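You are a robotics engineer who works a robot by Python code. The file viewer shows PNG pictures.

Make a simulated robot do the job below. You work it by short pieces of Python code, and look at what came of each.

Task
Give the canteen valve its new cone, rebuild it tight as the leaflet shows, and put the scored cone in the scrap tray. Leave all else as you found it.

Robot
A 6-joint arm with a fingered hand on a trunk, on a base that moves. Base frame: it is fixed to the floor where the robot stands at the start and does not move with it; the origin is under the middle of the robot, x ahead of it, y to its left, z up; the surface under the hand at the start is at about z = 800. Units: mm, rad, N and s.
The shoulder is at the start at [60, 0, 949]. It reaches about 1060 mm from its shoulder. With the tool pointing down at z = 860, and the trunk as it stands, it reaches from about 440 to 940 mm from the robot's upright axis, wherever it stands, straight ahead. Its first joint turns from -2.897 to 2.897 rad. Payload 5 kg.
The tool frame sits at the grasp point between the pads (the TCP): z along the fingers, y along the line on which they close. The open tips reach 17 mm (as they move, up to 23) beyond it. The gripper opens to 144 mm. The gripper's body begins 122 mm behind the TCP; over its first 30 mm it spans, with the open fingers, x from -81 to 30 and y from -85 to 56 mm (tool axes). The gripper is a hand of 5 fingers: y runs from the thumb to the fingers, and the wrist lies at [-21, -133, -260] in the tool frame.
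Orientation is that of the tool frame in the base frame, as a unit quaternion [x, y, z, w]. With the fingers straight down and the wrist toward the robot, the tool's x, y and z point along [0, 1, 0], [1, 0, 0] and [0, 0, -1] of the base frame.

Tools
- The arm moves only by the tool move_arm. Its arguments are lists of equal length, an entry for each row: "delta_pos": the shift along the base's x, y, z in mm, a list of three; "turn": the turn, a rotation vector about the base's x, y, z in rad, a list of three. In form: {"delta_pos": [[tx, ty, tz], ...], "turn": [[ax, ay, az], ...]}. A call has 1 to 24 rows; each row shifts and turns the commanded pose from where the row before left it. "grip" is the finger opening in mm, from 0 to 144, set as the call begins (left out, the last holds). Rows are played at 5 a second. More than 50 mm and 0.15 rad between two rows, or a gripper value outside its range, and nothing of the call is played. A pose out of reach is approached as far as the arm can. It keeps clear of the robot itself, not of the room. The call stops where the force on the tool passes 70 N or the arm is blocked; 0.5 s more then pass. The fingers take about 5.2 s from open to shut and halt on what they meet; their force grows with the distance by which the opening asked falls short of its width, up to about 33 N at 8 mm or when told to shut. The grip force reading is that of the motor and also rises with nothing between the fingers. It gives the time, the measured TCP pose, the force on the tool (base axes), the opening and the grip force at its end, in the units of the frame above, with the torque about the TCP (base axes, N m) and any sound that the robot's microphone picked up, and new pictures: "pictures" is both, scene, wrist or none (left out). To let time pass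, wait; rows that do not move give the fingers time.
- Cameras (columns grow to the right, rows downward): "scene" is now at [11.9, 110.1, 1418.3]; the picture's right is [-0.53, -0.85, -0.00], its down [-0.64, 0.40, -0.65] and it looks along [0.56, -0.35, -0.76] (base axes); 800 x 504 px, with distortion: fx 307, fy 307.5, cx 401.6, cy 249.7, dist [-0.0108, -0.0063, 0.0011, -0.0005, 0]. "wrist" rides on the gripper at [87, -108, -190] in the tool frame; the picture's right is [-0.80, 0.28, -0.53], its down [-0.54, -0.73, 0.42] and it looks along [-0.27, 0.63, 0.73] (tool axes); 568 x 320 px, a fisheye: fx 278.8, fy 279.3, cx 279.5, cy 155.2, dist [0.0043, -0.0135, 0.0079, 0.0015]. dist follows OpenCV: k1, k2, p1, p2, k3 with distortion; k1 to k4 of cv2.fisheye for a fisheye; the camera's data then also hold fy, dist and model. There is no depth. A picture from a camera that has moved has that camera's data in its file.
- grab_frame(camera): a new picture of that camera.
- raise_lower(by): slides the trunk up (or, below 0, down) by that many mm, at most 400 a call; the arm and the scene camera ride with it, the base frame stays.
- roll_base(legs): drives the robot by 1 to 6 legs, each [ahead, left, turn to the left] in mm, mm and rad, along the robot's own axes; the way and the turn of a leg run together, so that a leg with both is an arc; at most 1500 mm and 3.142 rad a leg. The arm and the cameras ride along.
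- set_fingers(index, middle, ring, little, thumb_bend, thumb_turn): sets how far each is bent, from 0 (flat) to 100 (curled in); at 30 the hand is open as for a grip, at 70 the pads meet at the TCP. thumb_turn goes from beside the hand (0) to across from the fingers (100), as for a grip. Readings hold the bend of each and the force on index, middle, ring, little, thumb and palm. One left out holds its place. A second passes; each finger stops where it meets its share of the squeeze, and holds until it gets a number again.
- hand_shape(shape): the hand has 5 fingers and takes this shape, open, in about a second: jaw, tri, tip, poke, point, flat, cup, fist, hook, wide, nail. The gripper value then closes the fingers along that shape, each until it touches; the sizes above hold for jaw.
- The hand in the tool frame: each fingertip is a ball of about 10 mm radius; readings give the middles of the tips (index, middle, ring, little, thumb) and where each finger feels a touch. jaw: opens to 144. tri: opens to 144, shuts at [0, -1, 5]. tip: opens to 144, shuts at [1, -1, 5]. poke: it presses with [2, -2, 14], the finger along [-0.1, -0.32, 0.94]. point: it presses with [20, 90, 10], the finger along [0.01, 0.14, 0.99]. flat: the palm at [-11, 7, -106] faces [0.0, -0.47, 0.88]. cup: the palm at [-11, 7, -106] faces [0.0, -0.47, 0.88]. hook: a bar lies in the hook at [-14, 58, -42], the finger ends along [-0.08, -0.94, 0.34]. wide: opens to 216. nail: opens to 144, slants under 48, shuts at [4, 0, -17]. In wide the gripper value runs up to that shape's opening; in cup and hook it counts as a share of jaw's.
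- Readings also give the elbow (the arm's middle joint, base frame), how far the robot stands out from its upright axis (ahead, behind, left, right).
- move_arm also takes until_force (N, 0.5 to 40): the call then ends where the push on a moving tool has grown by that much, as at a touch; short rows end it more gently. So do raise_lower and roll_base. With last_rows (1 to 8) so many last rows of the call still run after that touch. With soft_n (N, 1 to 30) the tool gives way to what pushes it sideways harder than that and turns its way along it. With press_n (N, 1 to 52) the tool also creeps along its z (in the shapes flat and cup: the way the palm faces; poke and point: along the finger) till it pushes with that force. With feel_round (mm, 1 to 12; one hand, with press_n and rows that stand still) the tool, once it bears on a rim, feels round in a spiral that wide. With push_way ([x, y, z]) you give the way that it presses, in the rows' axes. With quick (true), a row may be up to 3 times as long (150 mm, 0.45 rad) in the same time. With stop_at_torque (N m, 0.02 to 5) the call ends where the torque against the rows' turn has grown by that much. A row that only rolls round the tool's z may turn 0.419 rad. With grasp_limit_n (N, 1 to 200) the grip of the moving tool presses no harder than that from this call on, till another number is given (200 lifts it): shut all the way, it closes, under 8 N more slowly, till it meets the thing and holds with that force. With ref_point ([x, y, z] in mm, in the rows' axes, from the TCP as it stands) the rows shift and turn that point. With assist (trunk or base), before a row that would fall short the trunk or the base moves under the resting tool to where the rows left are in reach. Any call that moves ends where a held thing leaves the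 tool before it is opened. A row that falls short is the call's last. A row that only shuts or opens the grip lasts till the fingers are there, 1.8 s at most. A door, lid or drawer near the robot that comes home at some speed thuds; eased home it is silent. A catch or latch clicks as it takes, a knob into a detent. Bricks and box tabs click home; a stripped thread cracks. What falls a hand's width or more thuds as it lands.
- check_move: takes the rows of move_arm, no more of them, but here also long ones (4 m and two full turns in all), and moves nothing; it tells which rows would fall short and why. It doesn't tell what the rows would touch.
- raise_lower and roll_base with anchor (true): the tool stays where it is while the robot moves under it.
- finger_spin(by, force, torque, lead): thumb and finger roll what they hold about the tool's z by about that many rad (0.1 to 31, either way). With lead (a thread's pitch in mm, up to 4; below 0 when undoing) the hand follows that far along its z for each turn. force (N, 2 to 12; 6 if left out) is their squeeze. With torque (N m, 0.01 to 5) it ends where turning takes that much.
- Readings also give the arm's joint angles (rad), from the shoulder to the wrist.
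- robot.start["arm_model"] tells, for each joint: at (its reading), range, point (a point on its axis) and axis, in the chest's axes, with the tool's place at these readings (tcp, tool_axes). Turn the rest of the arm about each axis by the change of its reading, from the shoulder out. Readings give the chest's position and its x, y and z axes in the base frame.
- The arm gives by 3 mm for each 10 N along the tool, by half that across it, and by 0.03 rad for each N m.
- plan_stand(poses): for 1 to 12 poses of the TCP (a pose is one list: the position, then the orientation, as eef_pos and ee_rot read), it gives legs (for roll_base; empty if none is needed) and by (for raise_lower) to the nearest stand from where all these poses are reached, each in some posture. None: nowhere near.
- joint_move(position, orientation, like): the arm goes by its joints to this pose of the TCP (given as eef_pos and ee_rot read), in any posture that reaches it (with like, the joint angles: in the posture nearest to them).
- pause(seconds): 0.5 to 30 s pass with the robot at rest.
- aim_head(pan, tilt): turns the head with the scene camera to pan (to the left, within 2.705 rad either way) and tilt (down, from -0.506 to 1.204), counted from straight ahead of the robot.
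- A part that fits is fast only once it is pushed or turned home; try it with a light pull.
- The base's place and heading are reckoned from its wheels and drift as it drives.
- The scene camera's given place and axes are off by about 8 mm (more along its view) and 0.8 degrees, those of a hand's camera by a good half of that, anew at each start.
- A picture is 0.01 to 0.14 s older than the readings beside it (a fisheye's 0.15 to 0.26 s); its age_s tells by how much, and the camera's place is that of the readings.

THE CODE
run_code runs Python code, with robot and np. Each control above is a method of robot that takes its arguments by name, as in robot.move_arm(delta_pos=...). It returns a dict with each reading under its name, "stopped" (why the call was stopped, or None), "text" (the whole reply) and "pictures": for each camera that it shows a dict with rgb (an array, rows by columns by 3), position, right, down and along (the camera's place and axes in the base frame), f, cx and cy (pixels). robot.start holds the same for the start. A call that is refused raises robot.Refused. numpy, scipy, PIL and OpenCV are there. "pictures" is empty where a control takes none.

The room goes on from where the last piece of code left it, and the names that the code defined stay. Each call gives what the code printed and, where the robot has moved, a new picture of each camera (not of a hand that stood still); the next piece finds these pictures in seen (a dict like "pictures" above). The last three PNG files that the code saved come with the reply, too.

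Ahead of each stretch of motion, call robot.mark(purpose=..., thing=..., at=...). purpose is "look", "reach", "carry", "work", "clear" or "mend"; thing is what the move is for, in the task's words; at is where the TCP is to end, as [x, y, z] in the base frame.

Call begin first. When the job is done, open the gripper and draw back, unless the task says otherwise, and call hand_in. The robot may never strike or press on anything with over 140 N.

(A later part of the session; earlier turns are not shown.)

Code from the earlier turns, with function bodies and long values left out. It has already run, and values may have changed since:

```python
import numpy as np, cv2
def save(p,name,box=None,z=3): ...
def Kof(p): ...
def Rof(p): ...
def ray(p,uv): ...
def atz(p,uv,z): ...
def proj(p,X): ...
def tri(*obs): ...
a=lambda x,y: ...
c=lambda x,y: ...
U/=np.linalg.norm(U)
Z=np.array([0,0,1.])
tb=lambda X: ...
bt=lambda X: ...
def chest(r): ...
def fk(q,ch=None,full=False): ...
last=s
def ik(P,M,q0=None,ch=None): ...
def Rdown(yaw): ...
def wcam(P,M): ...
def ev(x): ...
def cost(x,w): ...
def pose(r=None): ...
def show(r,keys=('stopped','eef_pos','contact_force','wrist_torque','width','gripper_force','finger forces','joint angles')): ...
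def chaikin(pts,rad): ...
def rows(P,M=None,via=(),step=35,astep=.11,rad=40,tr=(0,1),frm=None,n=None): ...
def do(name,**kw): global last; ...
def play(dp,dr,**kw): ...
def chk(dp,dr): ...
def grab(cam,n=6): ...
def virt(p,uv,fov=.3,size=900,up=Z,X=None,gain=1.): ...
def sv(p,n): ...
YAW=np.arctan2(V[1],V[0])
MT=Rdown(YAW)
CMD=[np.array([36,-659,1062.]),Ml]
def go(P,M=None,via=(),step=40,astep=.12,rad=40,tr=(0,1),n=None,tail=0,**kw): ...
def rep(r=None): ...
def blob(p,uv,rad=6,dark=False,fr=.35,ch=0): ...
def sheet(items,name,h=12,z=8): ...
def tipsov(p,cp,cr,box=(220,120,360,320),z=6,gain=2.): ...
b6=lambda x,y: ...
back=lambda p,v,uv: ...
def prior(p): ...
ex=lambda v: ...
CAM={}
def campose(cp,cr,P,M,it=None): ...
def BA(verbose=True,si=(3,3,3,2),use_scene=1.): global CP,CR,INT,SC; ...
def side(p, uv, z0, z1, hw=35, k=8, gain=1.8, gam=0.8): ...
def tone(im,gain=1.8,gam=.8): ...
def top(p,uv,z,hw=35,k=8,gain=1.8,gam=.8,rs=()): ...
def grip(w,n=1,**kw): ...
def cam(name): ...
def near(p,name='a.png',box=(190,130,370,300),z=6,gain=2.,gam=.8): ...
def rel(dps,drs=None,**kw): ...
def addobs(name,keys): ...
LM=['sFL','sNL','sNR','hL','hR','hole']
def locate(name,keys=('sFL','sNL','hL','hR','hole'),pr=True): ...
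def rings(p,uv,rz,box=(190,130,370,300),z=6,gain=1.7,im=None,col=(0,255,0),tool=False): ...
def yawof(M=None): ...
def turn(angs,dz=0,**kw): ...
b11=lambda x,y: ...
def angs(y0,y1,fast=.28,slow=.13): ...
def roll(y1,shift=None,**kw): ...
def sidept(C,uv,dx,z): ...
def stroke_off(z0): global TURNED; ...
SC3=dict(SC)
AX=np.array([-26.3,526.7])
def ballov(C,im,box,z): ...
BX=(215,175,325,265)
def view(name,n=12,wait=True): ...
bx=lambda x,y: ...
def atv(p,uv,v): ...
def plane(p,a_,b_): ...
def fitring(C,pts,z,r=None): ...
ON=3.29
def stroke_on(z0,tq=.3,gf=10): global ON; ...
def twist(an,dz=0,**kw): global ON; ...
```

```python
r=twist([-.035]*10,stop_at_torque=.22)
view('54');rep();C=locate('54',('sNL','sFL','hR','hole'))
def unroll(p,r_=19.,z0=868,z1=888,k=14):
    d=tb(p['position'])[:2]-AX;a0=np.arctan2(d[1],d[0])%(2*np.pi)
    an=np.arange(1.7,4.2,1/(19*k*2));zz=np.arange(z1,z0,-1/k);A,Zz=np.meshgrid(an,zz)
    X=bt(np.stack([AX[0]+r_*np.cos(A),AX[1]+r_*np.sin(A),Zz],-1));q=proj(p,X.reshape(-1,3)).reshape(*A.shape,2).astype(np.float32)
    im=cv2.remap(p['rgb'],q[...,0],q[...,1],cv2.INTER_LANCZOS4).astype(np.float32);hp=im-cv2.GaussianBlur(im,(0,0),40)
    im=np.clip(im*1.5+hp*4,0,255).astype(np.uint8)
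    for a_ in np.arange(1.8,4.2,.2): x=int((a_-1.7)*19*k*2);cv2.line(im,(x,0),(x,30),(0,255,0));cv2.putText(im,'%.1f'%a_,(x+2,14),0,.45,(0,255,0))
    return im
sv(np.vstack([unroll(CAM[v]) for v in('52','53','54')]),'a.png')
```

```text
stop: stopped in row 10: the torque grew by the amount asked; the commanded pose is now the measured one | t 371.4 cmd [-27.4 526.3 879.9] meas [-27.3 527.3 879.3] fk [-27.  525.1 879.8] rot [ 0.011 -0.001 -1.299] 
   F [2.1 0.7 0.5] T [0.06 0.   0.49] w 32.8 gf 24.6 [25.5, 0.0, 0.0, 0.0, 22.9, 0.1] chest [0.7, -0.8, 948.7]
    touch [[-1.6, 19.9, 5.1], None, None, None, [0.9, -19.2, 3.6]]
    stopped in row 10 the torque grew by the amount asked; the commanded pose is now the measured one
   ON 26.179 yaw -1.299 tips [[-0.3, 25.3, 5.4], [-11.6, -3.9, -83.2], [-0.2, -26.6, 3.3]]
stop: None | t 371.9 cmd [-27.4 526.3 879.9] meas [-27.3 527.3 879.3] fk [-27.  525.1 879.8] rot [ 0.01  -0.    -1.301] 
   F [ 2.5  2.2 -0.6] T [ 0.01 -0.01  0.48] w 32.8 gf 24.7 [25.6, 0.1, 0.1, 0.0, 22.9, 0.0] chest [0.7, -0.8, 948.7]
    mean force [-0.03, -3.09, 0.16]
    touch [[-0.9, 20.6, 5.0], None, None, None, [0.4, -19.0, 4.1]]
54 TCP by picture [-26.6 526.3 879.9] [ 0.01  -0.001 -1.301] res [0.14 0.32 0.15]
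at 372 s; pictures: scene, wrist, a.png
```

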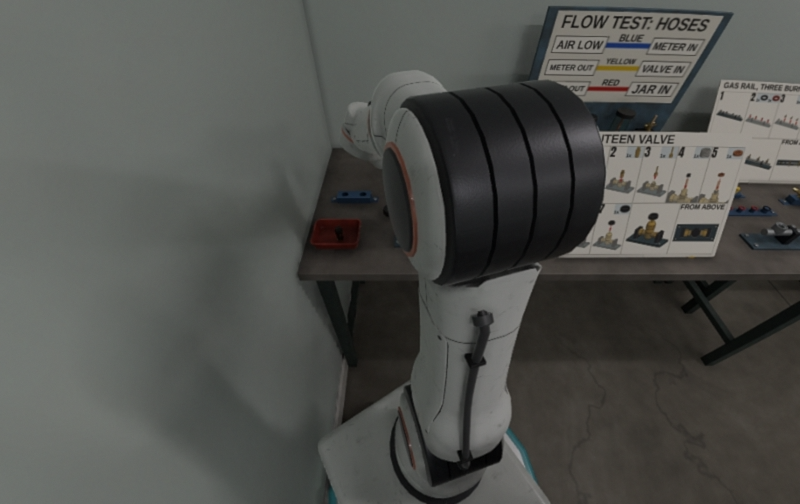

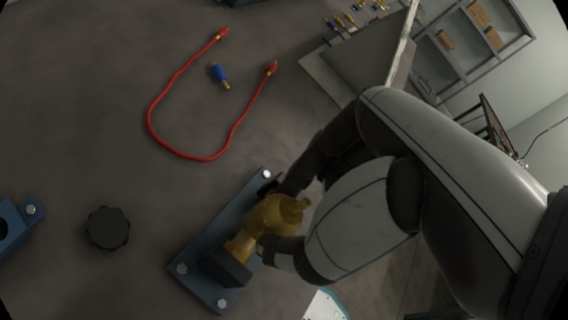

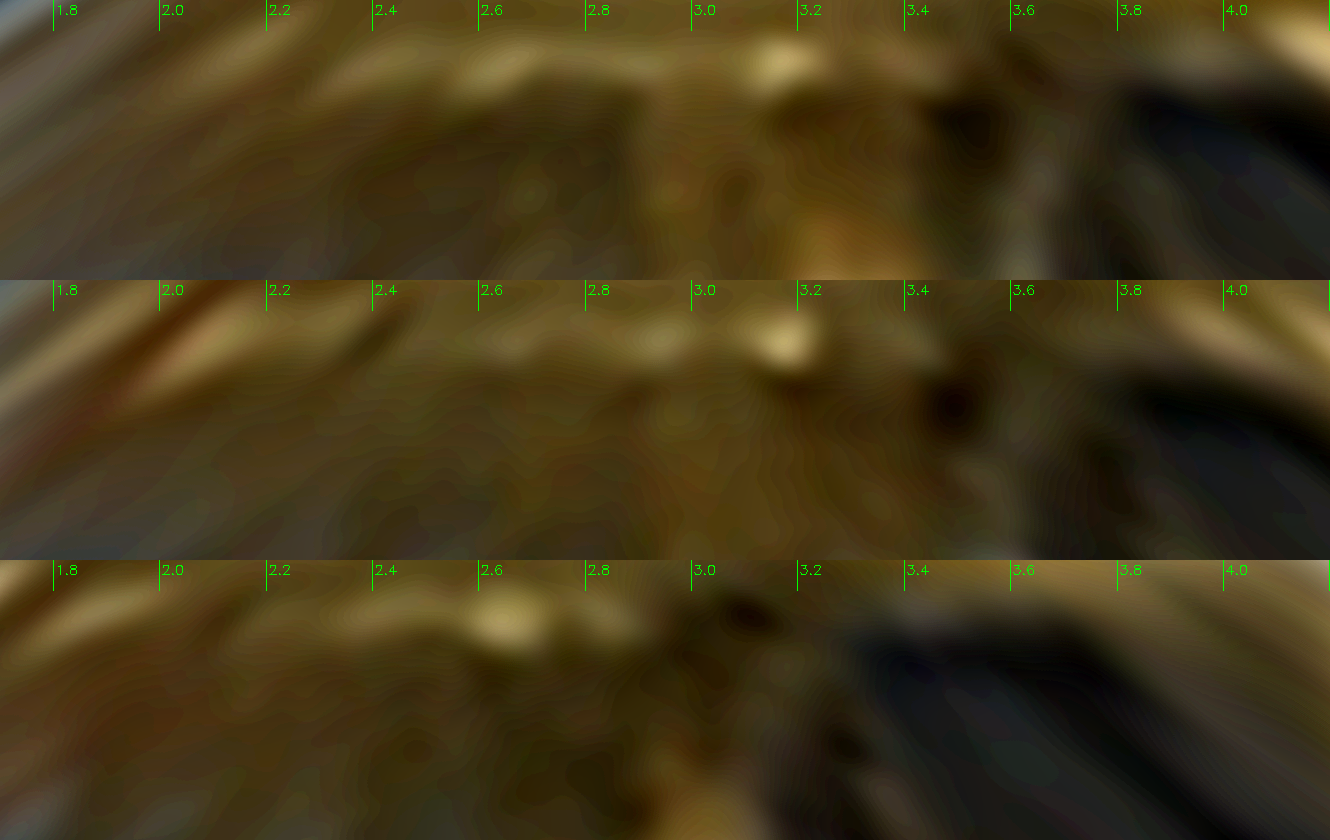

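```python
r=twist([-.033]*4+[0],stop_at_torque=.35)
view('55');rep();C=locate('55',('sNL','sFL','sFR','hR'));locate('54',('sNL','sFL','sFR','hR'))
sv(np.vstack([unroll(CAM[v]) for v in('53','54','55')]),'a.png')
sv(np.hstack([side(CAM[v],AX,805,930,hw=21,k=8,gain=1.6) for v in('10','54','55')]),'b.png')
```

```text
stop: None | t 373.3 cmd [-27.4 526.3 879.9] meas [-28.5 528.7 880.1] fk [-27.4 526.6 880.6] rot [ 0.015 -0.001 -1.425] 
   F [1.8 2.9 0.4] T [0.07 0.01 0.75] w 33.1 gf 25.2 [28.6, 0.1, 0.1, 0.0, 26.4, 0.0] chest [0.8, -0.9, 948.7]
    touch [[-0.8, 20.2, 5.1], None, None, None, [-1.2, -19.9, 4.2]]
   ON 26.303 yaw -1.425 tips [[-0.3, 25.3, 5.4], [-11.6, -3.9, -83.2], [-2.8, -27.1, 4.3]]
stop: None | t 373.8 cmd [-27.4 526.3 879.9] meas [-28.6 528.6 880.1] fk [-27.4 526.6 880.6] rot [ 0.015 -0.001 -1.423] 
   F [1.8 1.7 0.5] T [0.02 0.01 0.77] w 33.1 gf 24.6 [28.5, 0.1, 0.1, 0.1, 26.4, 0.0] chest [0.8, -0.9, 948.7]
    mean force [0.71, -2.81, -0.39]
    touch [[-0.9, 20.4, 5.0], None, None, None, [-1.2, -19.6, 3.9]]
55 TCP by picture [-26.6 527.3 879.8] [ 0.014 -0.001 -1.425] res [0.1  0.3  0.08 0.11]
54 TCP by picture [-26.5 526.3 879.6] [ 0.009 -0.    -1.301] res [0.11 0.37 0.15 0.21]
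at 374 s; pictures: scene, wrist, a.png, b.png
```

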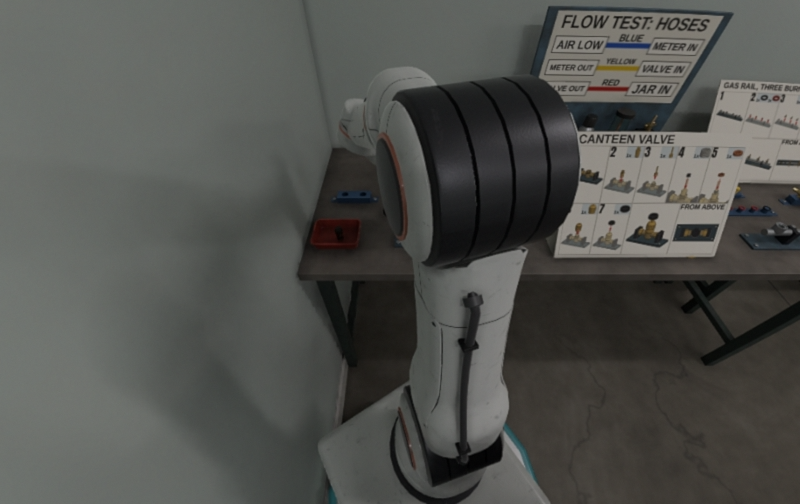

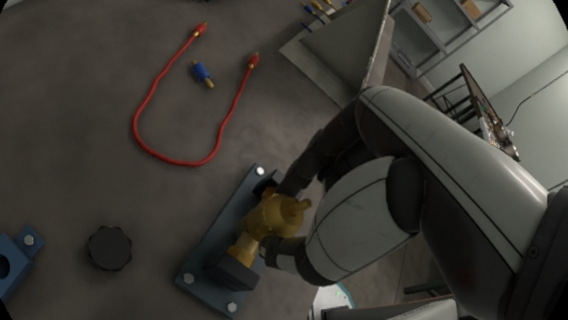

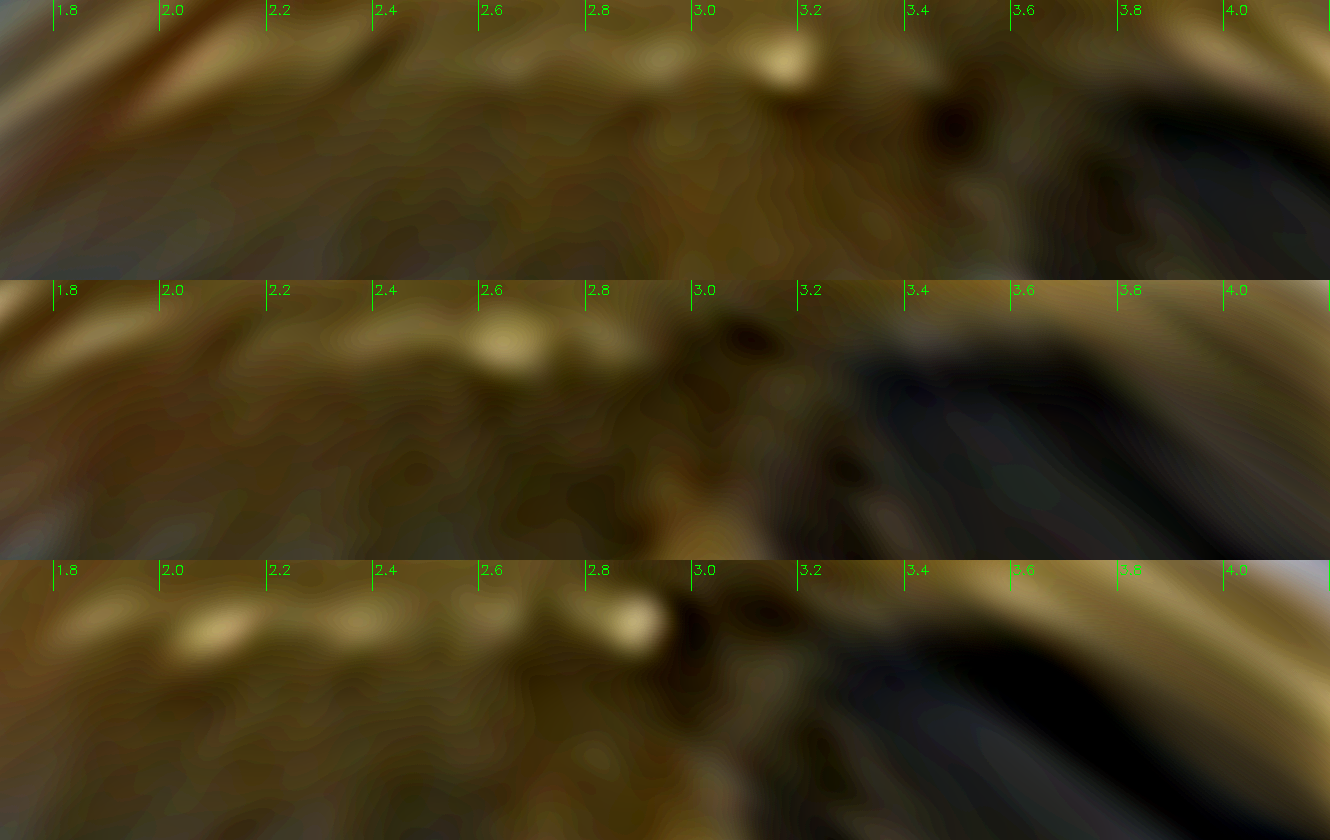

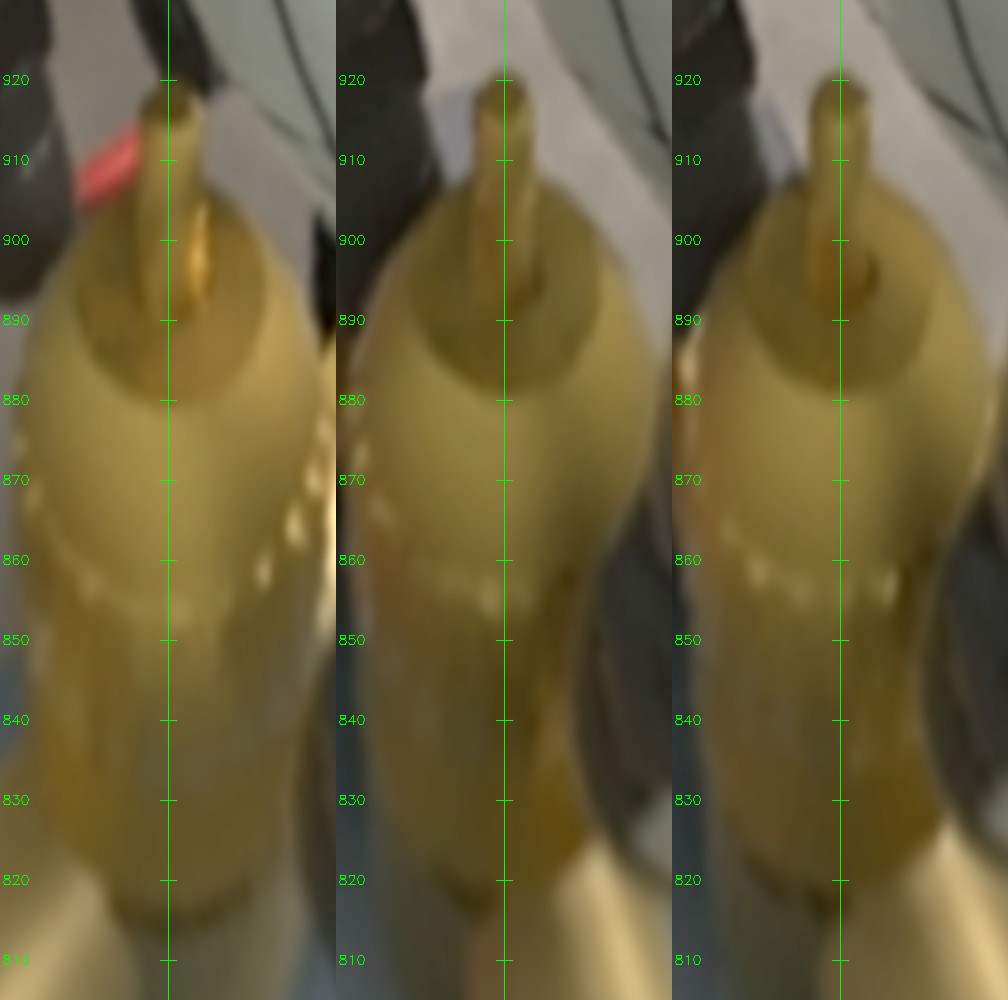

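```python
CMD[:]=[bt([-27.4,526.8,880.]),ex(.008*U)@Rdown(YAW-1.432)]
robot.mark(purpose='clear',thing='valve cap',at=bt([-27.4,526.8,945]).tolist())
r=grip(58)
robot.mark(purpose='reach',thing='valve knob',at=bt([-126.5,621,818.5]).tolist())
r=go(bt([-126.3,621,890]),MT,via=[bt([-27.4,526.8,962]),bt([-126.3,621,945])],step=26,astep=.13,rad=28,tr=(.22,.92))
r=do('hand_shape',shape='tri')
view('56');rep();C=locate('56',('sFL','hL','hR','hole'))
KX=np.array([-126.8,621.5])
sv(np.hstack([top(CAM[v],KX,820.5,gain=3.5,rs=[18],hw=30,k=7) for v in('56','55','41','8')]),'a.png')
```

```text
stop: None | t 376.1 cmd [-27.4 526.8 880. ] meas [-28.1 528.4 879.9] fk [-26.6 526.3 880.2] rot [ 0.013  0.    -1.448] 
   F [ 0.2 -0.1 -0.5] T [0.01 0.02 0.03] w 57.9 gf 0.0 [0.0, 0.0, 0.0, 0.0, 0.0, 0.0] chest [0.8, -0.7, 948.7]
    mean force [0.11, -0.6, -0.05]
   tips [[0.1, 39.2, 6.6], [-11.9, -4.9, -66.4], [0.6, -40.0, 4.2]]
stop: None | t 380.8 cmd [-126.3  621.   890. ] meas [-126.7  620.1  889. ] fk [-126.3  620.9  890.4] rot [ 0.006 -0.001 -0.02 ] 
   F [-0.9  1.2  0.2] T [ 0.02 -0.02  0.03] w 57.9 gf 0.1 [0.0, 0.1, 0.0, 0.1, 0.0, 0.0] chest [0.8, -0.7, 948.7]
stop: None | t 382.2 cmd [-126.3  621.   890. ] meas [-126.9  620.2  889. ] fk [-126.4  621.   890.5] rot [ 0.006 -0.001 -0.02 ] 
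   F [-0.6  0.2  0.4] T [-0.02  0.01  0.05] w 143.2 gf 0.0 [0.0, 0.1, 0.1, 0.0, 0.1, 0.0] chest [0.8, -0.7, 948.7]
    mean force [0.22, 0.1, -0.12]
56 TCP by picture [-126.   622.7  886.9] [ 0.008 -0.003 -0.019] res [2.9  0.51 0.47 0.39]
Traceback (most recent call last):
  File "code71", line 10, in <module>
    sv(np.hstack([top(CAM[v],KX,820.5,gain=3.5,rs=[18],hw=30,k=7) for v in('56','55','41','8')]),'a.png')
                      ~~~^^^
KeyError: '8'
at 382 s; pictures: scene, wrist
```

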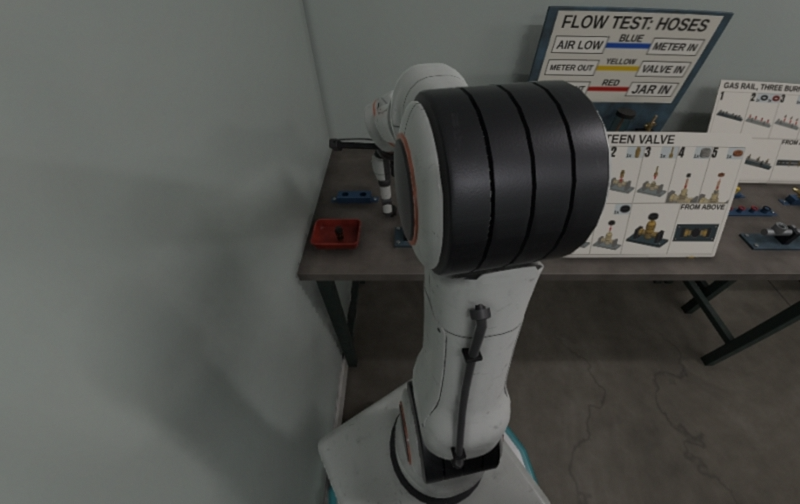

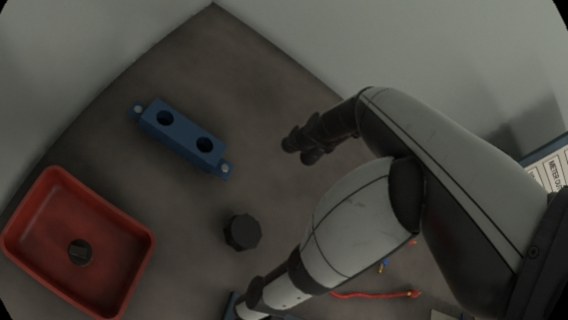

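```python
CMD[1]=ex(.005*U-.018*Z)@MT
locate('56',('hL','hR','hole'));locate('8',('sFL','hL','hR','hole'))
sv(np.hstack([top(CAM[v],KX,820.5,gain=3.5,rs=[18],hw=30,k=7) for v in('56','55','41','8')]),'a.png')
sv(np.hstack([top(CAM[v],AX,926.3,gain=3.5,rs=[18],hw=30,k=7) for v in('0','2b','3','4')]),'b.png')
sv(np.hstack([side(CAM[v],KX,770,850,hw=30,k=8,gain=3.5) for v in('22','37')]+[side(SC3,KX,770,850,hw=30,k=8,gain=3.5)]),'c.png')
```

```text
56 TCP by picture [-125.7  621.5  888.8] [ 0.007 -0.003 -0.018] res [0.19 0.25 0.18]
8 TCP by picture [-125.5  619.9  816.9] [-0.     0.001 -0.003] res [0.1  0.26 0.32 0.08]
at 382 s; pictures: a.png, b.png, c.png
```

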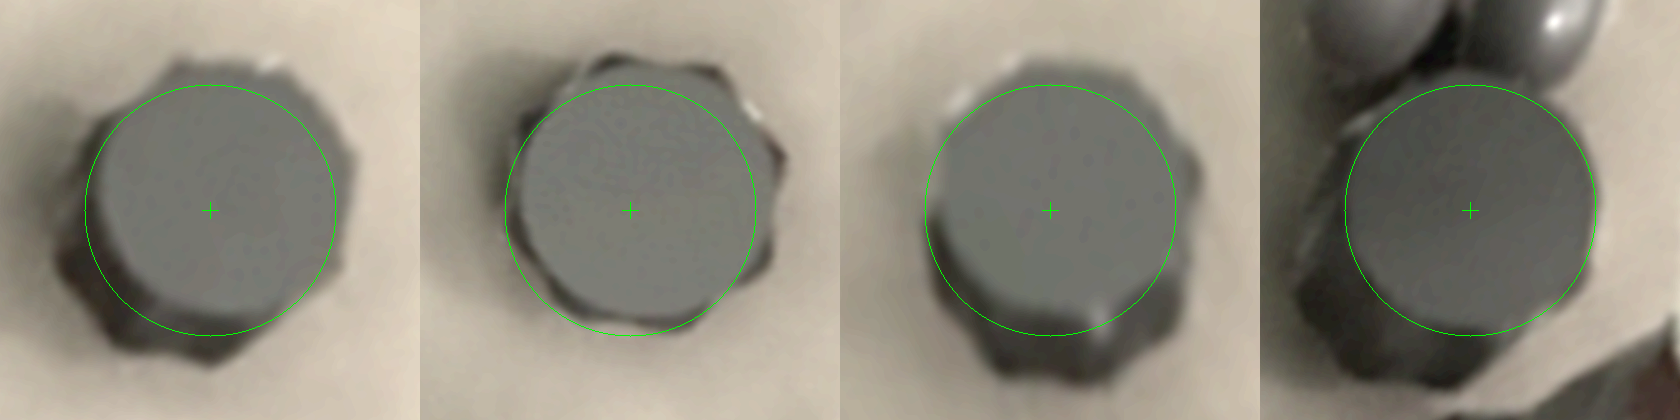

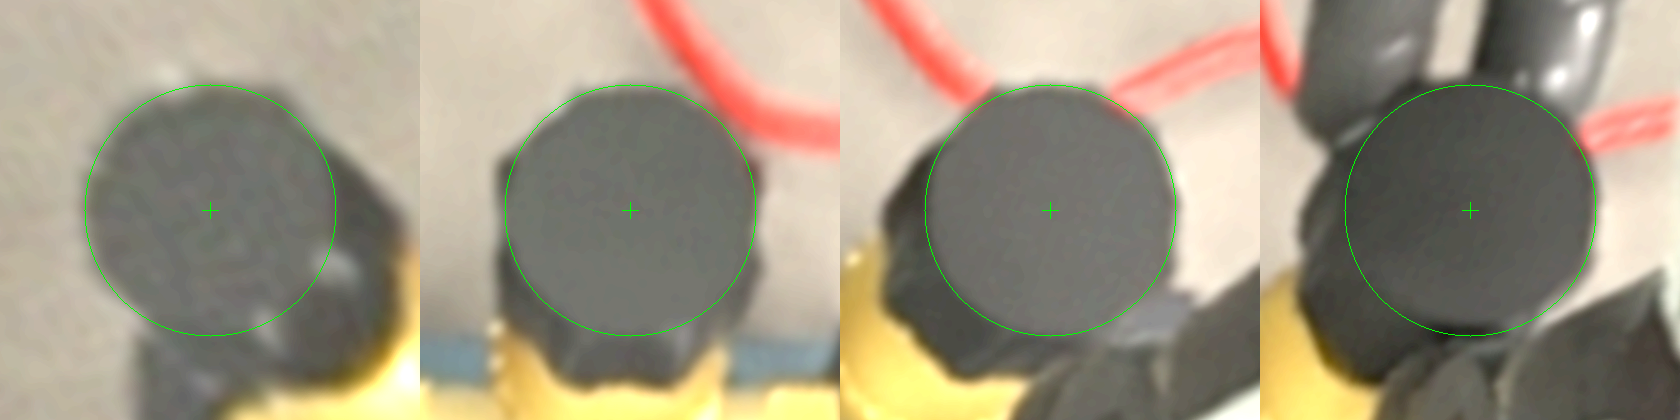

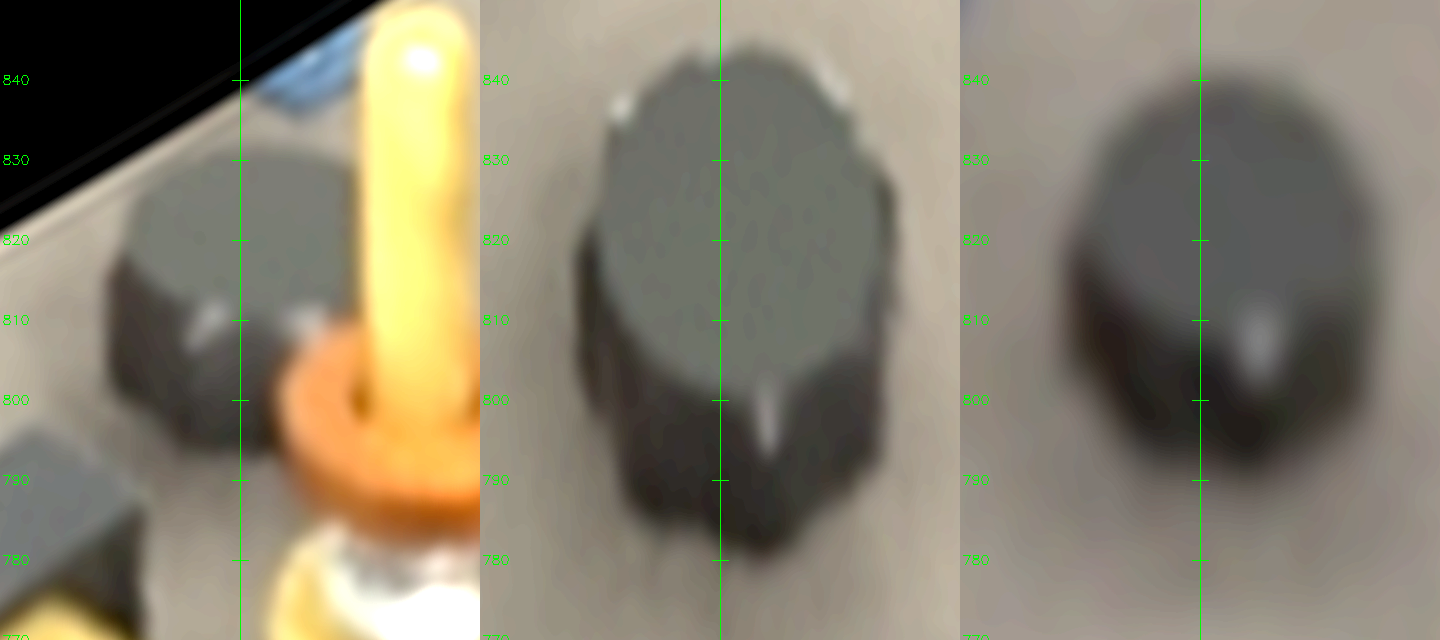

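```python
KX=np.array([-124.4,624.1])
G=bt([-125.0,622.4,820.0])
robot.mark(purpose='reach',thing='valve knob',at=G.tolist())
r=go(G,grip=50,n=19)
view('57');rep();C=locate('57',('sFL','hL','hR','hole'));print(last['fingertips'],last.get('touch'))
d=np.array([-124.4,622.5,817.6])-tb(C['pose'][0]);print(d)
if np.abs(d).max()<3.5:
    if np.abs(d).max()>.9: r=rel([d/2,d/2])
    r=grip(18,grasp_limit_n=20)
    view('58');rep();C=locate('58',('sFL','hL','hR','hole'))
sv(np.hstack([top(CAM[v],KX,820.3,gain=3.5,rs=[18],hw=30,k=10) for v in('57','58') if v in CAM]),'a.png')
```

```text
stop: None | t 386.2 cmd [-125.   622.4  820. ] meas [-124.3  622.2  820.7] fk [-125.2  622.   820.4] rot [ 0.006 -0.001 -0.02 ] 
   F [-0.6  0.2  0.2] T [-0.01  0.    0.  ] w 49.0 gf 0.1 [0.0, 0.1, 0.0, 0.0, 0.1, 0.0] chest [0.9, -0.7, 948.7]
stop: None | t 386.7 cmd [-125.   622.4  820. ] meas [-124.5  622.1  820.8] fk [-125.4  622.5  820.6] rot [ 0.006 -0.001 -0.02 ] 
   F [ 0.5  0.1 -0.2] T [-0.03  0.01  0.03] w 49.0 gf 0.0 [0.0, 0.0, 0.0, 0.0, 0.1, 0.0] chest [0.9, -0.7, 948.7]
    mean force [0.72, 0.34, 0.02]
57 TCP by picture [-124.1  622.   819.2] [ 0.006 -0.003 -0.018] res [0.2  0.37 0.35 0.3 ]
[[12.7, 34.5, 6.2], [-11.8, 34.0, 5.6], [-34.6, -9.9, -79.5], [-52.5, -11.1, -88.3], [-0.6, -35.7, 4.4]] None
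[-0.269  0.473 -1.625]
stop: None | t 387.3 cmd [-125.3  622.9  818.4] meas [-124.3  623.6  819.4] fk [-124.5  623.   819.8] rot [ 0.006 -0.001 -0.02 ] 
   F [ 1.6 -0.7  0.4] T [-0.03  0.04 -0.02] w 49.0 gf 0.0 [0.0, 0.1, 0.0, 0.0, 0.5, 0.0] chest [0.9, -0.7, 948.7]
    touch [None, None, None, None, [4.9, -41.2, 18.4]]
   tips [[12.7, 34.5, 6.2], [-11.8, 34.0, 5.6], [-0.6, -35.7, 4.4]]
stop: None | t 388.6 cmd [-125.3  622.9  818.4] meas [-124.3  623.5  819.2] fk [-124.4  622.1  818.8] rot [ 0.006 -0.001 -0.02 ] 
   F [ 0.1  0.2 -1.1] T [ 0.02 -0.03  0.01] w 30.9 gf 20.0 [9.7, 8.7, 0.1, 0.0, 19.1, 0.0] chest [0.9, -0.7, 948.7]
    mean force [0.0, -0.13, 0.77]
    touch [[8.8, 21.2, 5.5], [-9.0, 19.8, 6.6], None, None, [0.7, -18.5, 3.8]]
   tips [[12.0, 26.8, 5.9], [-13.2, 26.0, 6.3], [0.7, -25.8, 4.3]]
stop: None | t 389.1 cmd [-125.3  622.9  818.4] meas [-124.3  623.5  819.3] fk [-124.4  622.1  818.8] rot [ 0.006 -0.001 -0.02 ] 
   F [0.6 0.5 0.4] T [ 0.01 -0.01 -0.02] w 30.8 gf 19.7 [10.3, 9.1, 0.1, 0.1, 19.9, 0.1] chest [0.9, -0.7, 948.7]
    mean force [-0.19, 0.12, -0.16]
    touch [[9.2, 20.3, 4.7], [-8.4, 20.2, 6.0], None, None, [-0.1, -17.8, 4.2]]
58 TCP by picture [-123.6  622.6  817.7] [ 0.007 -0.003 -0.017] res [0.09 0.25 0.41 0.18]
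at 389 s; pictures: scene, wrist, a.png
```

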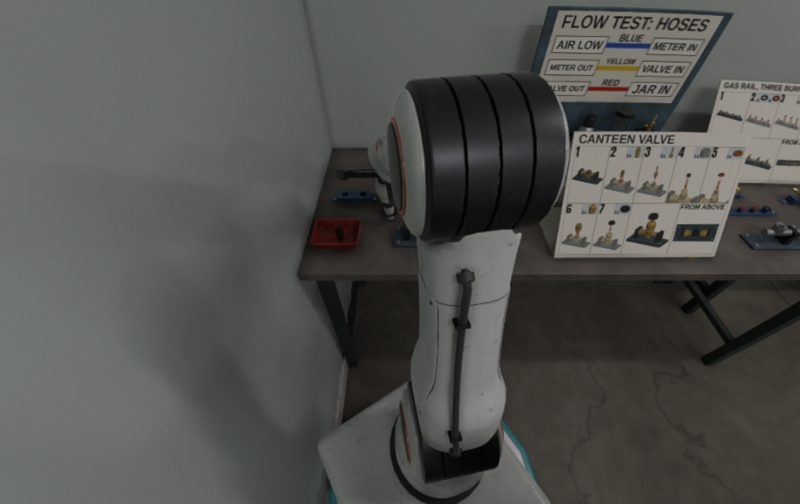

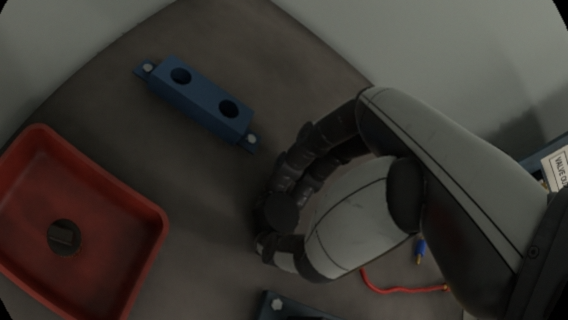

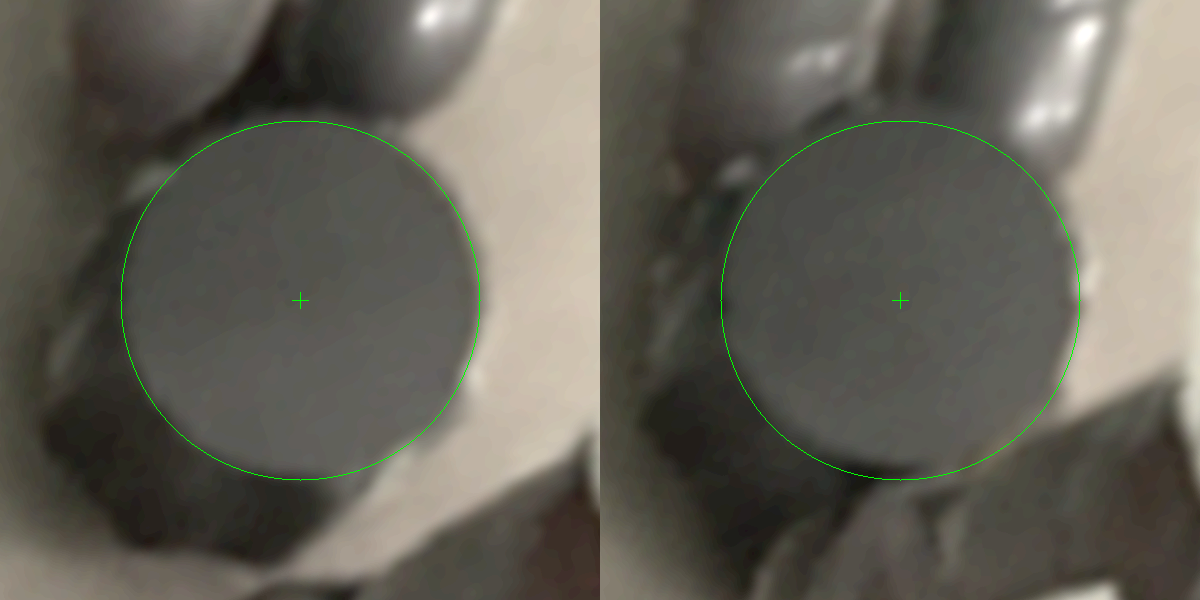

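```python
G=bt([-26.4,525.0,942.5])
robot.mark(purpose='carry',thing='valve knob',at=bt([-26.4,525,923.5]).tolist())
r=go(G,ex(.04*Z)@CMD[1],via=[bt([-125.3,622.9,950]),G+[0,0,22]],step=26,rad=30,tr=(.2,.9))
view('59');rep();C=locate('59',LM)
zt=C['pose'][0][2]+2.6
sv(np.hstack([top(CAM['4'],AX,926.3,gain=3.,rs=[18],hw=30,k=12),top(C,AX,zt,gain=3.,rs=[18],hw=30,k=12)]),'a.png')
sv(rings(C,AX,[(4,895),(11.5,895),(4,917.5)],box=BX,z=11,gain=2),'b.png')
```

```text
stop: None | t 392.3 cmd [-26.4 525.  942.5] meas [-26.1 525.8 941.8] fk [-26.  525.1 943.7] rot [ 0.006 -0.001  0.024] 
   F [ 0.8 -0.6  0. ] T [ 0.02 -0.02 -0.02] w 30.8 gf 19.9 [10.3, 9.0, 0.0, 0.1, 19.8, 0.0] chest [0.4, -0.7, 948.7]
    touch [[9.4, 20.0, 4.4], [-9.8, 20.0, 6.2], None, None, [0.0, -18.3, 4.3]]
stop: None | t 392.8 cmd [-26.4 525.  942.5] meas [-26.1 525.8 942.2] fk [-26.4 524.6 943.4] rot [ 0.007 -0.004  0.023] 
   F [ 0.  -0.8 -0.4] T [ 0.02  0.01 -0.01] w 30.8 gf 20.6 [10.3, 9.3, 0.0, 0.0, 19.9, 0.0] chest [0.3, -0.7, 948.7]
    mean force [-0.01, -0.03, -0.4]
    touch [[9.4, 20.5, 5.0], [-9.1, 20.7, 6.1], None, None, [-0.1, -18.1, 4.1]]
59 TCP by picture [-25.6 524.7 941.9] [ 0.007 -0.004  0.025] res [0.64 0.1  0.12 0.11 0.15 0.13]
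at 393 s; pictures: scene, wrist, a.png, b.png
```

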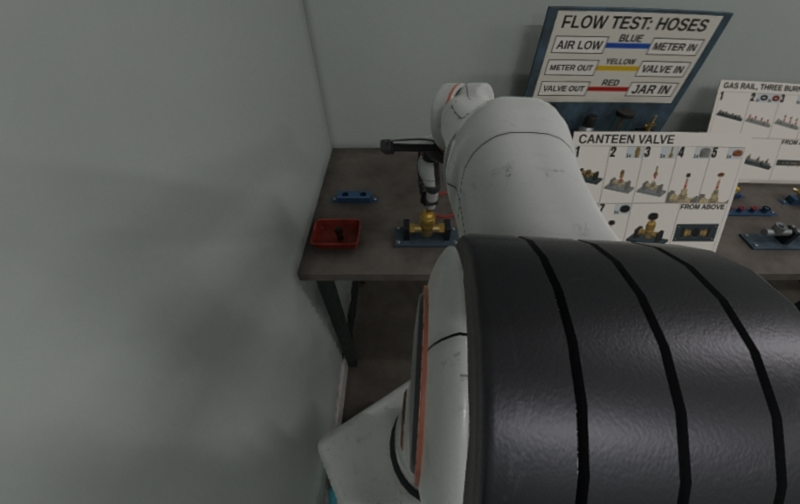

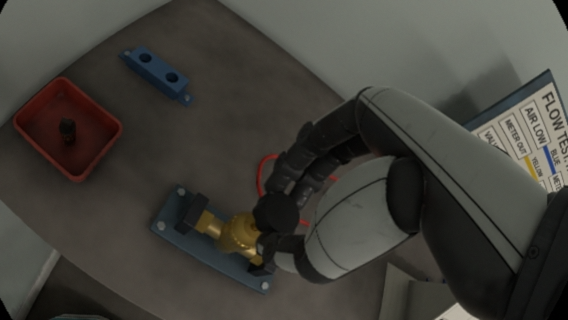

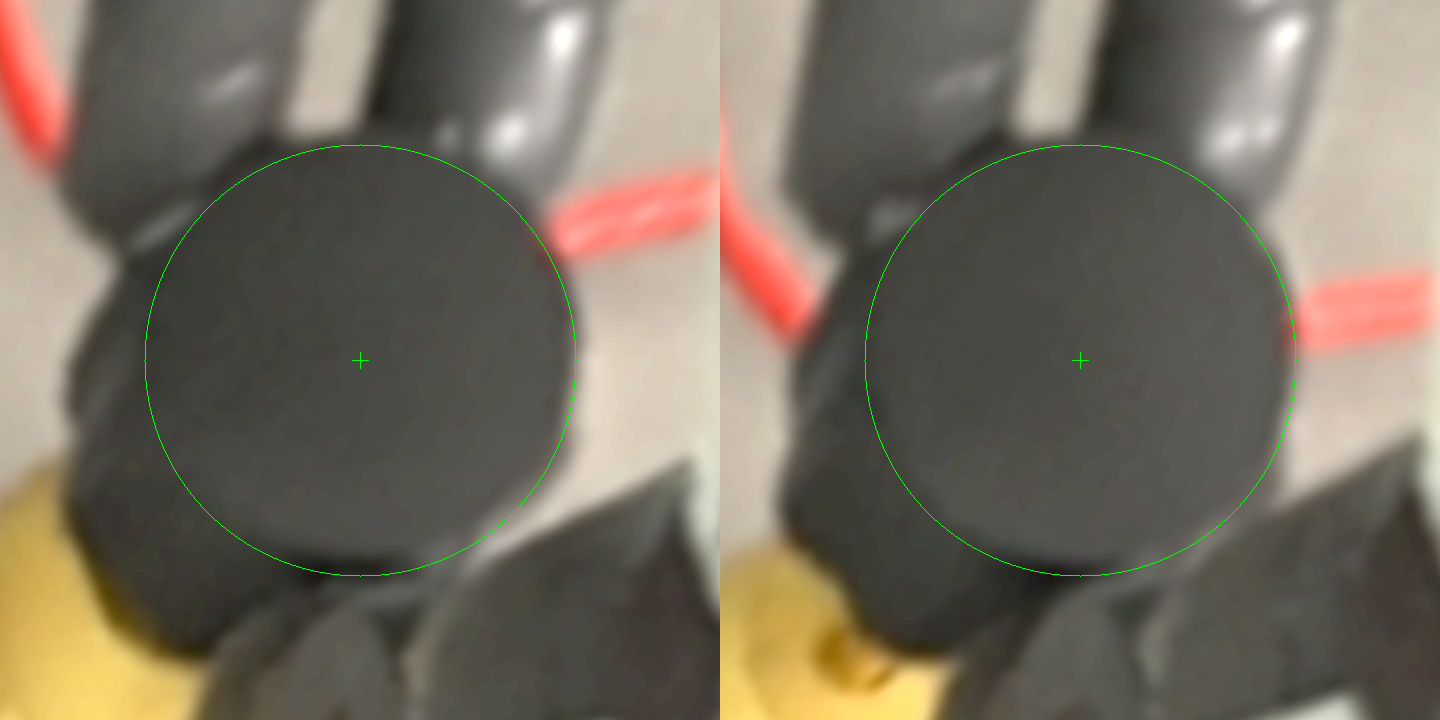

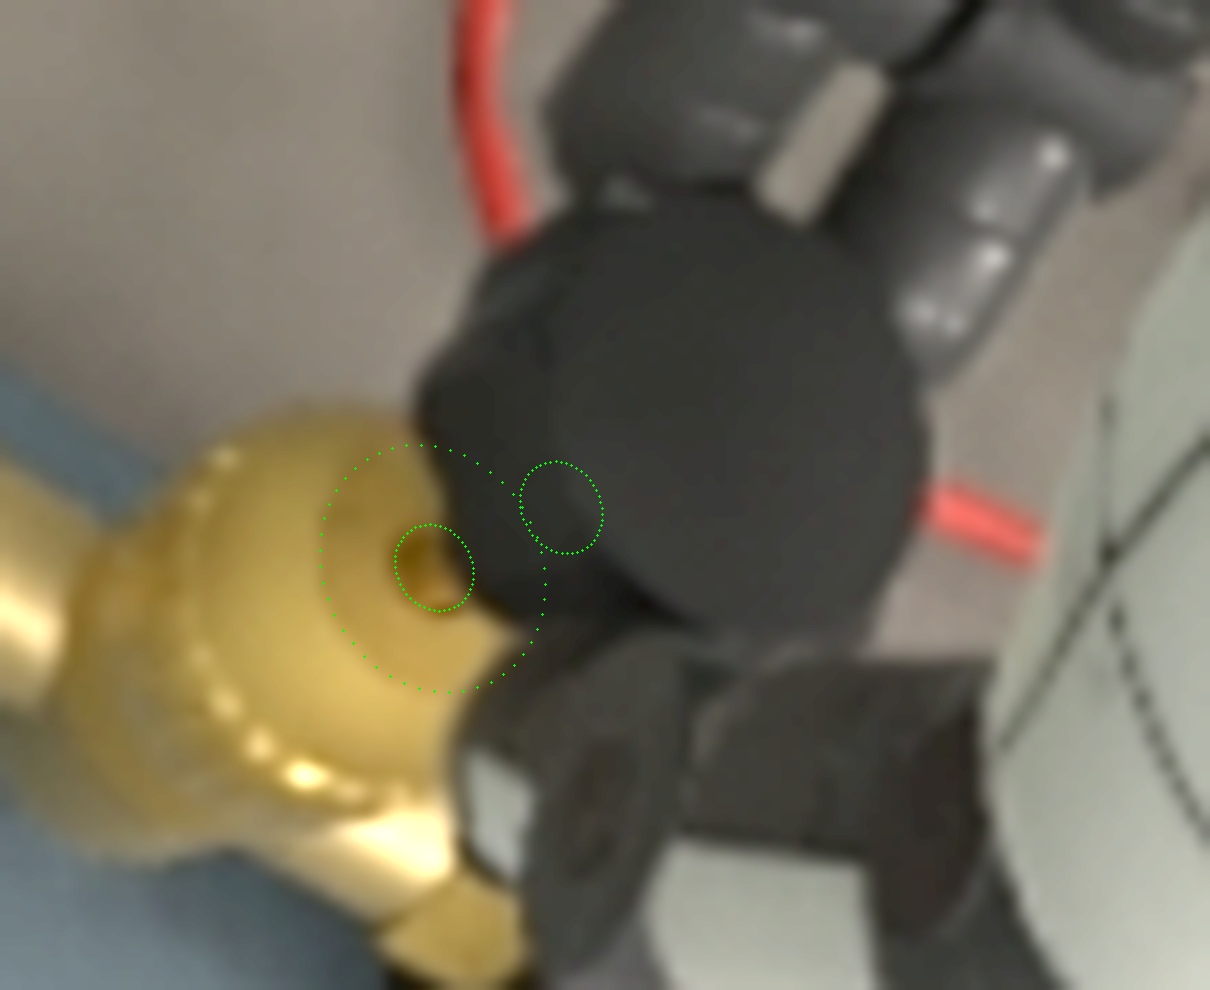

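```python
robot.mark(purpose='work',thing='valve knob',at=bt([-26.4,525,923.5]).tolist())
r=rel([[0,0,-2]]*2+[[0,0,-1.5]]*12,until_force=5)
view('60');rep();C=locate('60',LM)
zt=C['pose'][0][2]+2.6
sv(np.hstack([top(CAM['4'],AX,926.3,gain=3.,rs=[18],hw=30,k=12),top(C,AX,zt,gain=3.,rs=[18],hw=30,k=12)]),'a.png')
```

```text
stop: None | t 395.9 cmd [-26.4 525.  920.5] meas [-24.8 525.9 921.5] fk [-26.2 524.5 923. ] rot [ 0.008 -0.002  0.024] 
   F [-0.6 -0.   3.6] T [ 0.05 -0.02 -0.01] w 30.8 gf 19.7 [10.3, 9.9, 0.0, 0.0, 20.4, 0.1] chest [0.2, -0.6, 948.7]
    touch [[9.5, 20.5, 5.6], [-8.8, 20.2, 5.8], None, None, [0.0, -17.4, 4.3]]
    heard snap
   tips [[12.0, 26.8, 5.9], [-13.2, 26.0, 6.3], [-0.8, -26.2, 3.9]]
stop: None | t 396.4 cmd [-26.4 525.  920.5] meas [-24.9 525.9 921.5] fk [-26.3 524.5 923. ] rot [ 0.007 -0.004  0.024] 
   F [1.1 0.1 2.8] T [ 0.07 -0.03  0.01] w 30.8 gf 20.1 [10.2, 10.0, 0.1, 0.0, 20.4, 0.1] chest [0.2, -0.6, 948.7]
    mean force [-0.03, -0.34, 3.61]
    touch [[9.3, 20.6, 4.6], [-8.8, 19.7, 6.0], None, None, [-0.3, -17.4, 4.6]]
60 TCP by picture [-25.3 524.8 921.8] [ 0.008 -0.005  0.025] res [0.31 0.13 0.12 0.12 0.11 0.21]
at 396 s; pictures: scene, wrist, a.png
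```

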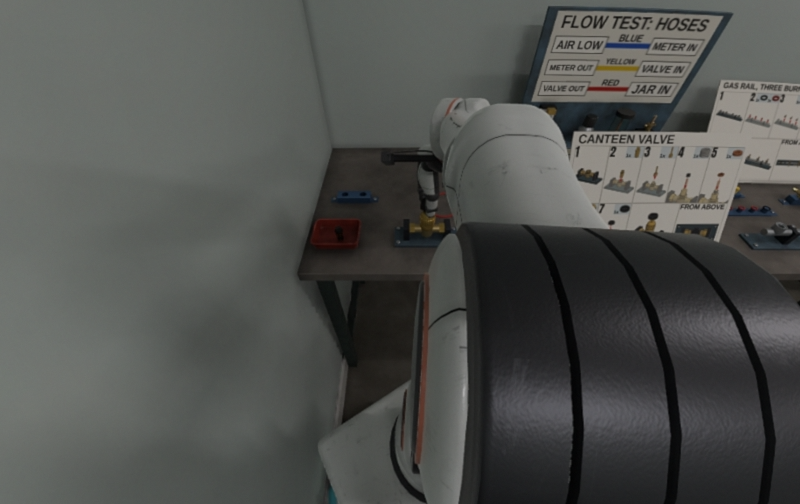

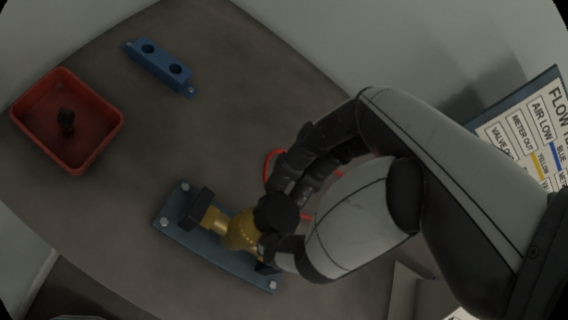

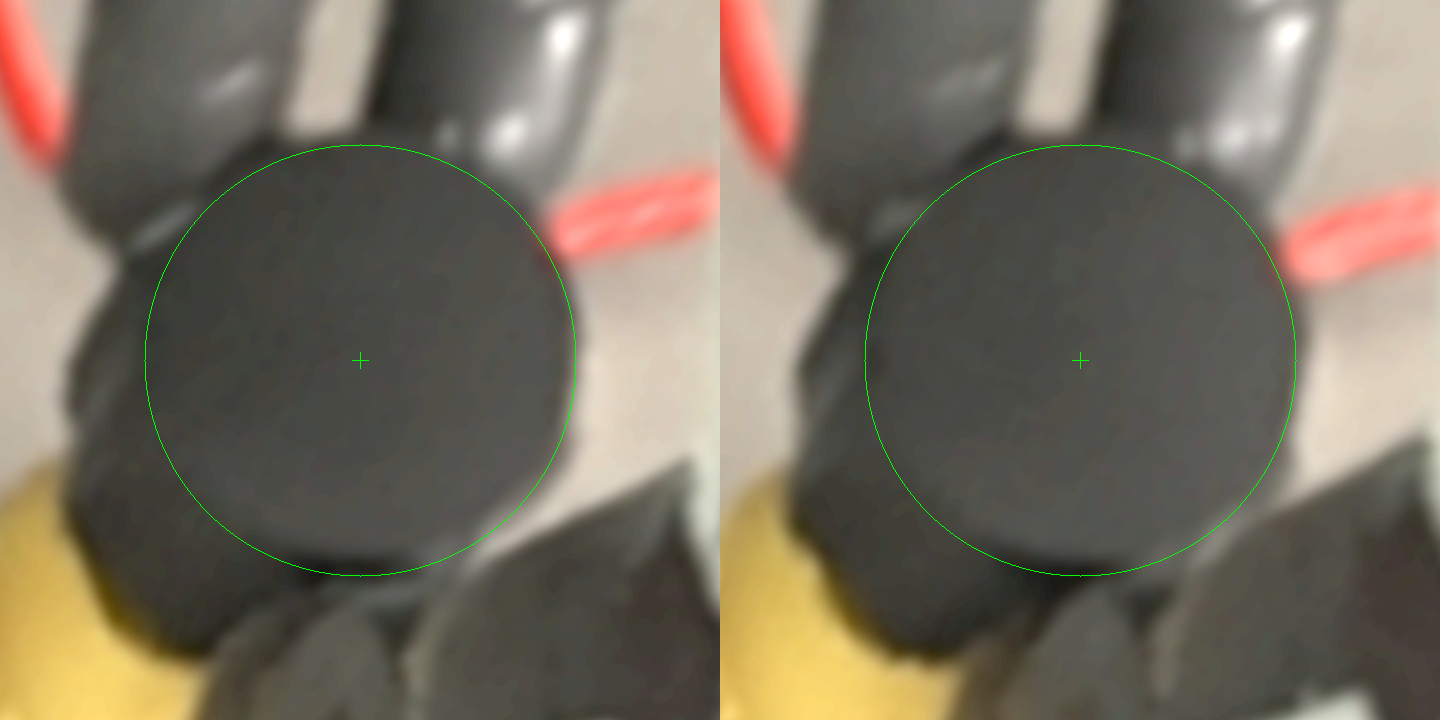

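```python
r=rel([[0,0,-.8],[0,0,-.7],[0,0,0],[0,0,0],[0,0,0]])
r=rel([[0,0,1.2],[0,0,1.2],[0,0,1.0],[0,0,0],[0,0,0],[0,0,0]])
for i in range(3):
    if r['mean force'][2]<-2.0 or 'heard' in r: break
    r=rel([[0,0,.6],[0,0,0],[0,0,0],[0,0,0]])
view('61');rep();C=locate('61',LM)
```

```text
stop: None | t 397.5 cmd [-26.4 525.  919. ] meas [-25.3 526.  922.3] fk [-26.5 525.5 922.3] rot [ 0.007 -0.004  0.024] 
   F [0.3 0.4 6.7] T [ 0.01 -0.   -0.03] w 30.9 gf 20.0 [10.2, 9.9, 0.0, 0.1, 20.8, 0.1] chest [-0.9, -0.0, 947.7]
    mean force [-0.41, 0.33, 6.69]
    touch [[8.7, 20.5, 4.4], [-8.8, 19.6, 6.0], None, None, [-0.1, -18.0, 4.2]]
   tips [[12.0, 26.8, 5.9], [-13.2, 26.0, 6.3], [-0.8, -26.2, 3.9]]
stop: None | t 398.8 cmd [-26.4 525.  922.4] meas [-25.6 523.5 922. ] fk [-25.9 524.2 923.3] rot [ 0.006 -0.001  0.024] 
   F [-0.1  1.6  1.1] T [ 0.01 -0.03  0.  ] w 31.0 gf 20.0 [10.6, 11.9, 0.1, 0.1, 18.9, 0.1] chest [-0.6, -0.2, 947.7]
    mean force [0.65, -0.95, 1.14]
    touch [[9.2, 20.5, 5.1], [-8.5, 19.6, 5.6], None, None, [0.0, -19.8, 3.8]]
   tips [[12.1, 26.1, 5.3], [-12.5, 24.3, 5.1], [1.0, -27.0, 4.1]]
stop: None | t 399.7 cmd [-26.4 525.  923. ] meas [-25.7 523.7 922.2] fk [-25.9 524.  923.4] rot [ 0.006 -0.001  0.024] 
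   F [ 0.4  0.1 -0.9] T [ 0.03  0.02 -0.05] w 31.0 gf 19.8 [10.4, 11.5, 0.0, 0.0, 19.0, 0.0] chest [-0.6, -0.2, 947.6]
    mean force [0.28, -0.78, -0.68]
    touch [[9.0, 20.1, 4.7], [-7.8, 19.6, 5.1], None, None, [0.3, -18.2, 3.6]]
   tips [[12.1, 26.1, 5.3], [-12.5, 24.3, 5.1], [1.0, -27.0, 4.1]]
stop: None | t 400.7 cmd [-26.4 525.  923.6] meas [-25.7 523.8 922.4] fk [-25.9 524.  923.4] rot [ 0.006 -0.001  0.024] 
   F [-0.   0.2 -1.5] T [ 0.    0.   -0.02] w 31.0 gf 20.2 [10.2, 11.4, 0.1, 0.0, 19.0, 0.0] chest [-0.6, -0.2, 947.7]
    mean force [0.27, -0.21, -1.16]
    touch [[9.5, 20.0, 3.6], [-8.3, 19.7, 5.0], None, None, [0.4, -19.2, 4.1]]
   tips [[12.1, 26.1, 5.3], [-12.5, 24.3, 5.1], [1.0, -27.0, 4.1]]
stop: None | t 401.8 cmd [-26.4 525.  924.2] meas [-26.  524.1 923. ] fk [-25.9 524.5 924.7] rot [ 0.006 -0.001  0.024] 
   F [-0.2  0.3 -3.5] T [-0.   -0.01  0.02] w 31.2 gf 20.2 [10.9, 9.2, 0.1, 0.1, 18.9, 0.0] chest [-0.6, -0.2, 947.6]
    mean force [0.14, -0.14, -2.58]
    touch [[8.4, 20.2, 4.9], [-8.8, 18.7, 5.0], None, None, [0.7, -19.0, 4.3]]
   tips [[11.9, 25.7, 5.7], [-13.5, 24.8, 5.9], [1.0, -27.0, 4.1]]
stop: None | t 402.4 cmd [-26.4 525.  924.2] meas [-25.9 524.2 923. ] fk [-25.9 524.5 924.7] rot [ 0.006 -0.001  0.024] 
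   F [ 0.5  0.1 -2.8] T [-0.02 -0.   -0.01] w 31.2 gf 20.1 [10.8, 9.0, 0.0, 0.1, 18.8, 0.0] chest [-0.6, -0.2, 947.7]
    mean force [0.04, 0.02, -2.71]
    touch [[9.4, 19.1, 4.0], [-8.7, 19.1, 5.2], None, None, [0.8, -18.8, 4.5]]
61 TCP by picture [-25.2 524.7 923. ] [ 0.006 -0.003  0.024] res [0.4  0.07 0.15 0.15 0.16 0.09]
at 402 s; pictures: scene, wrist
```

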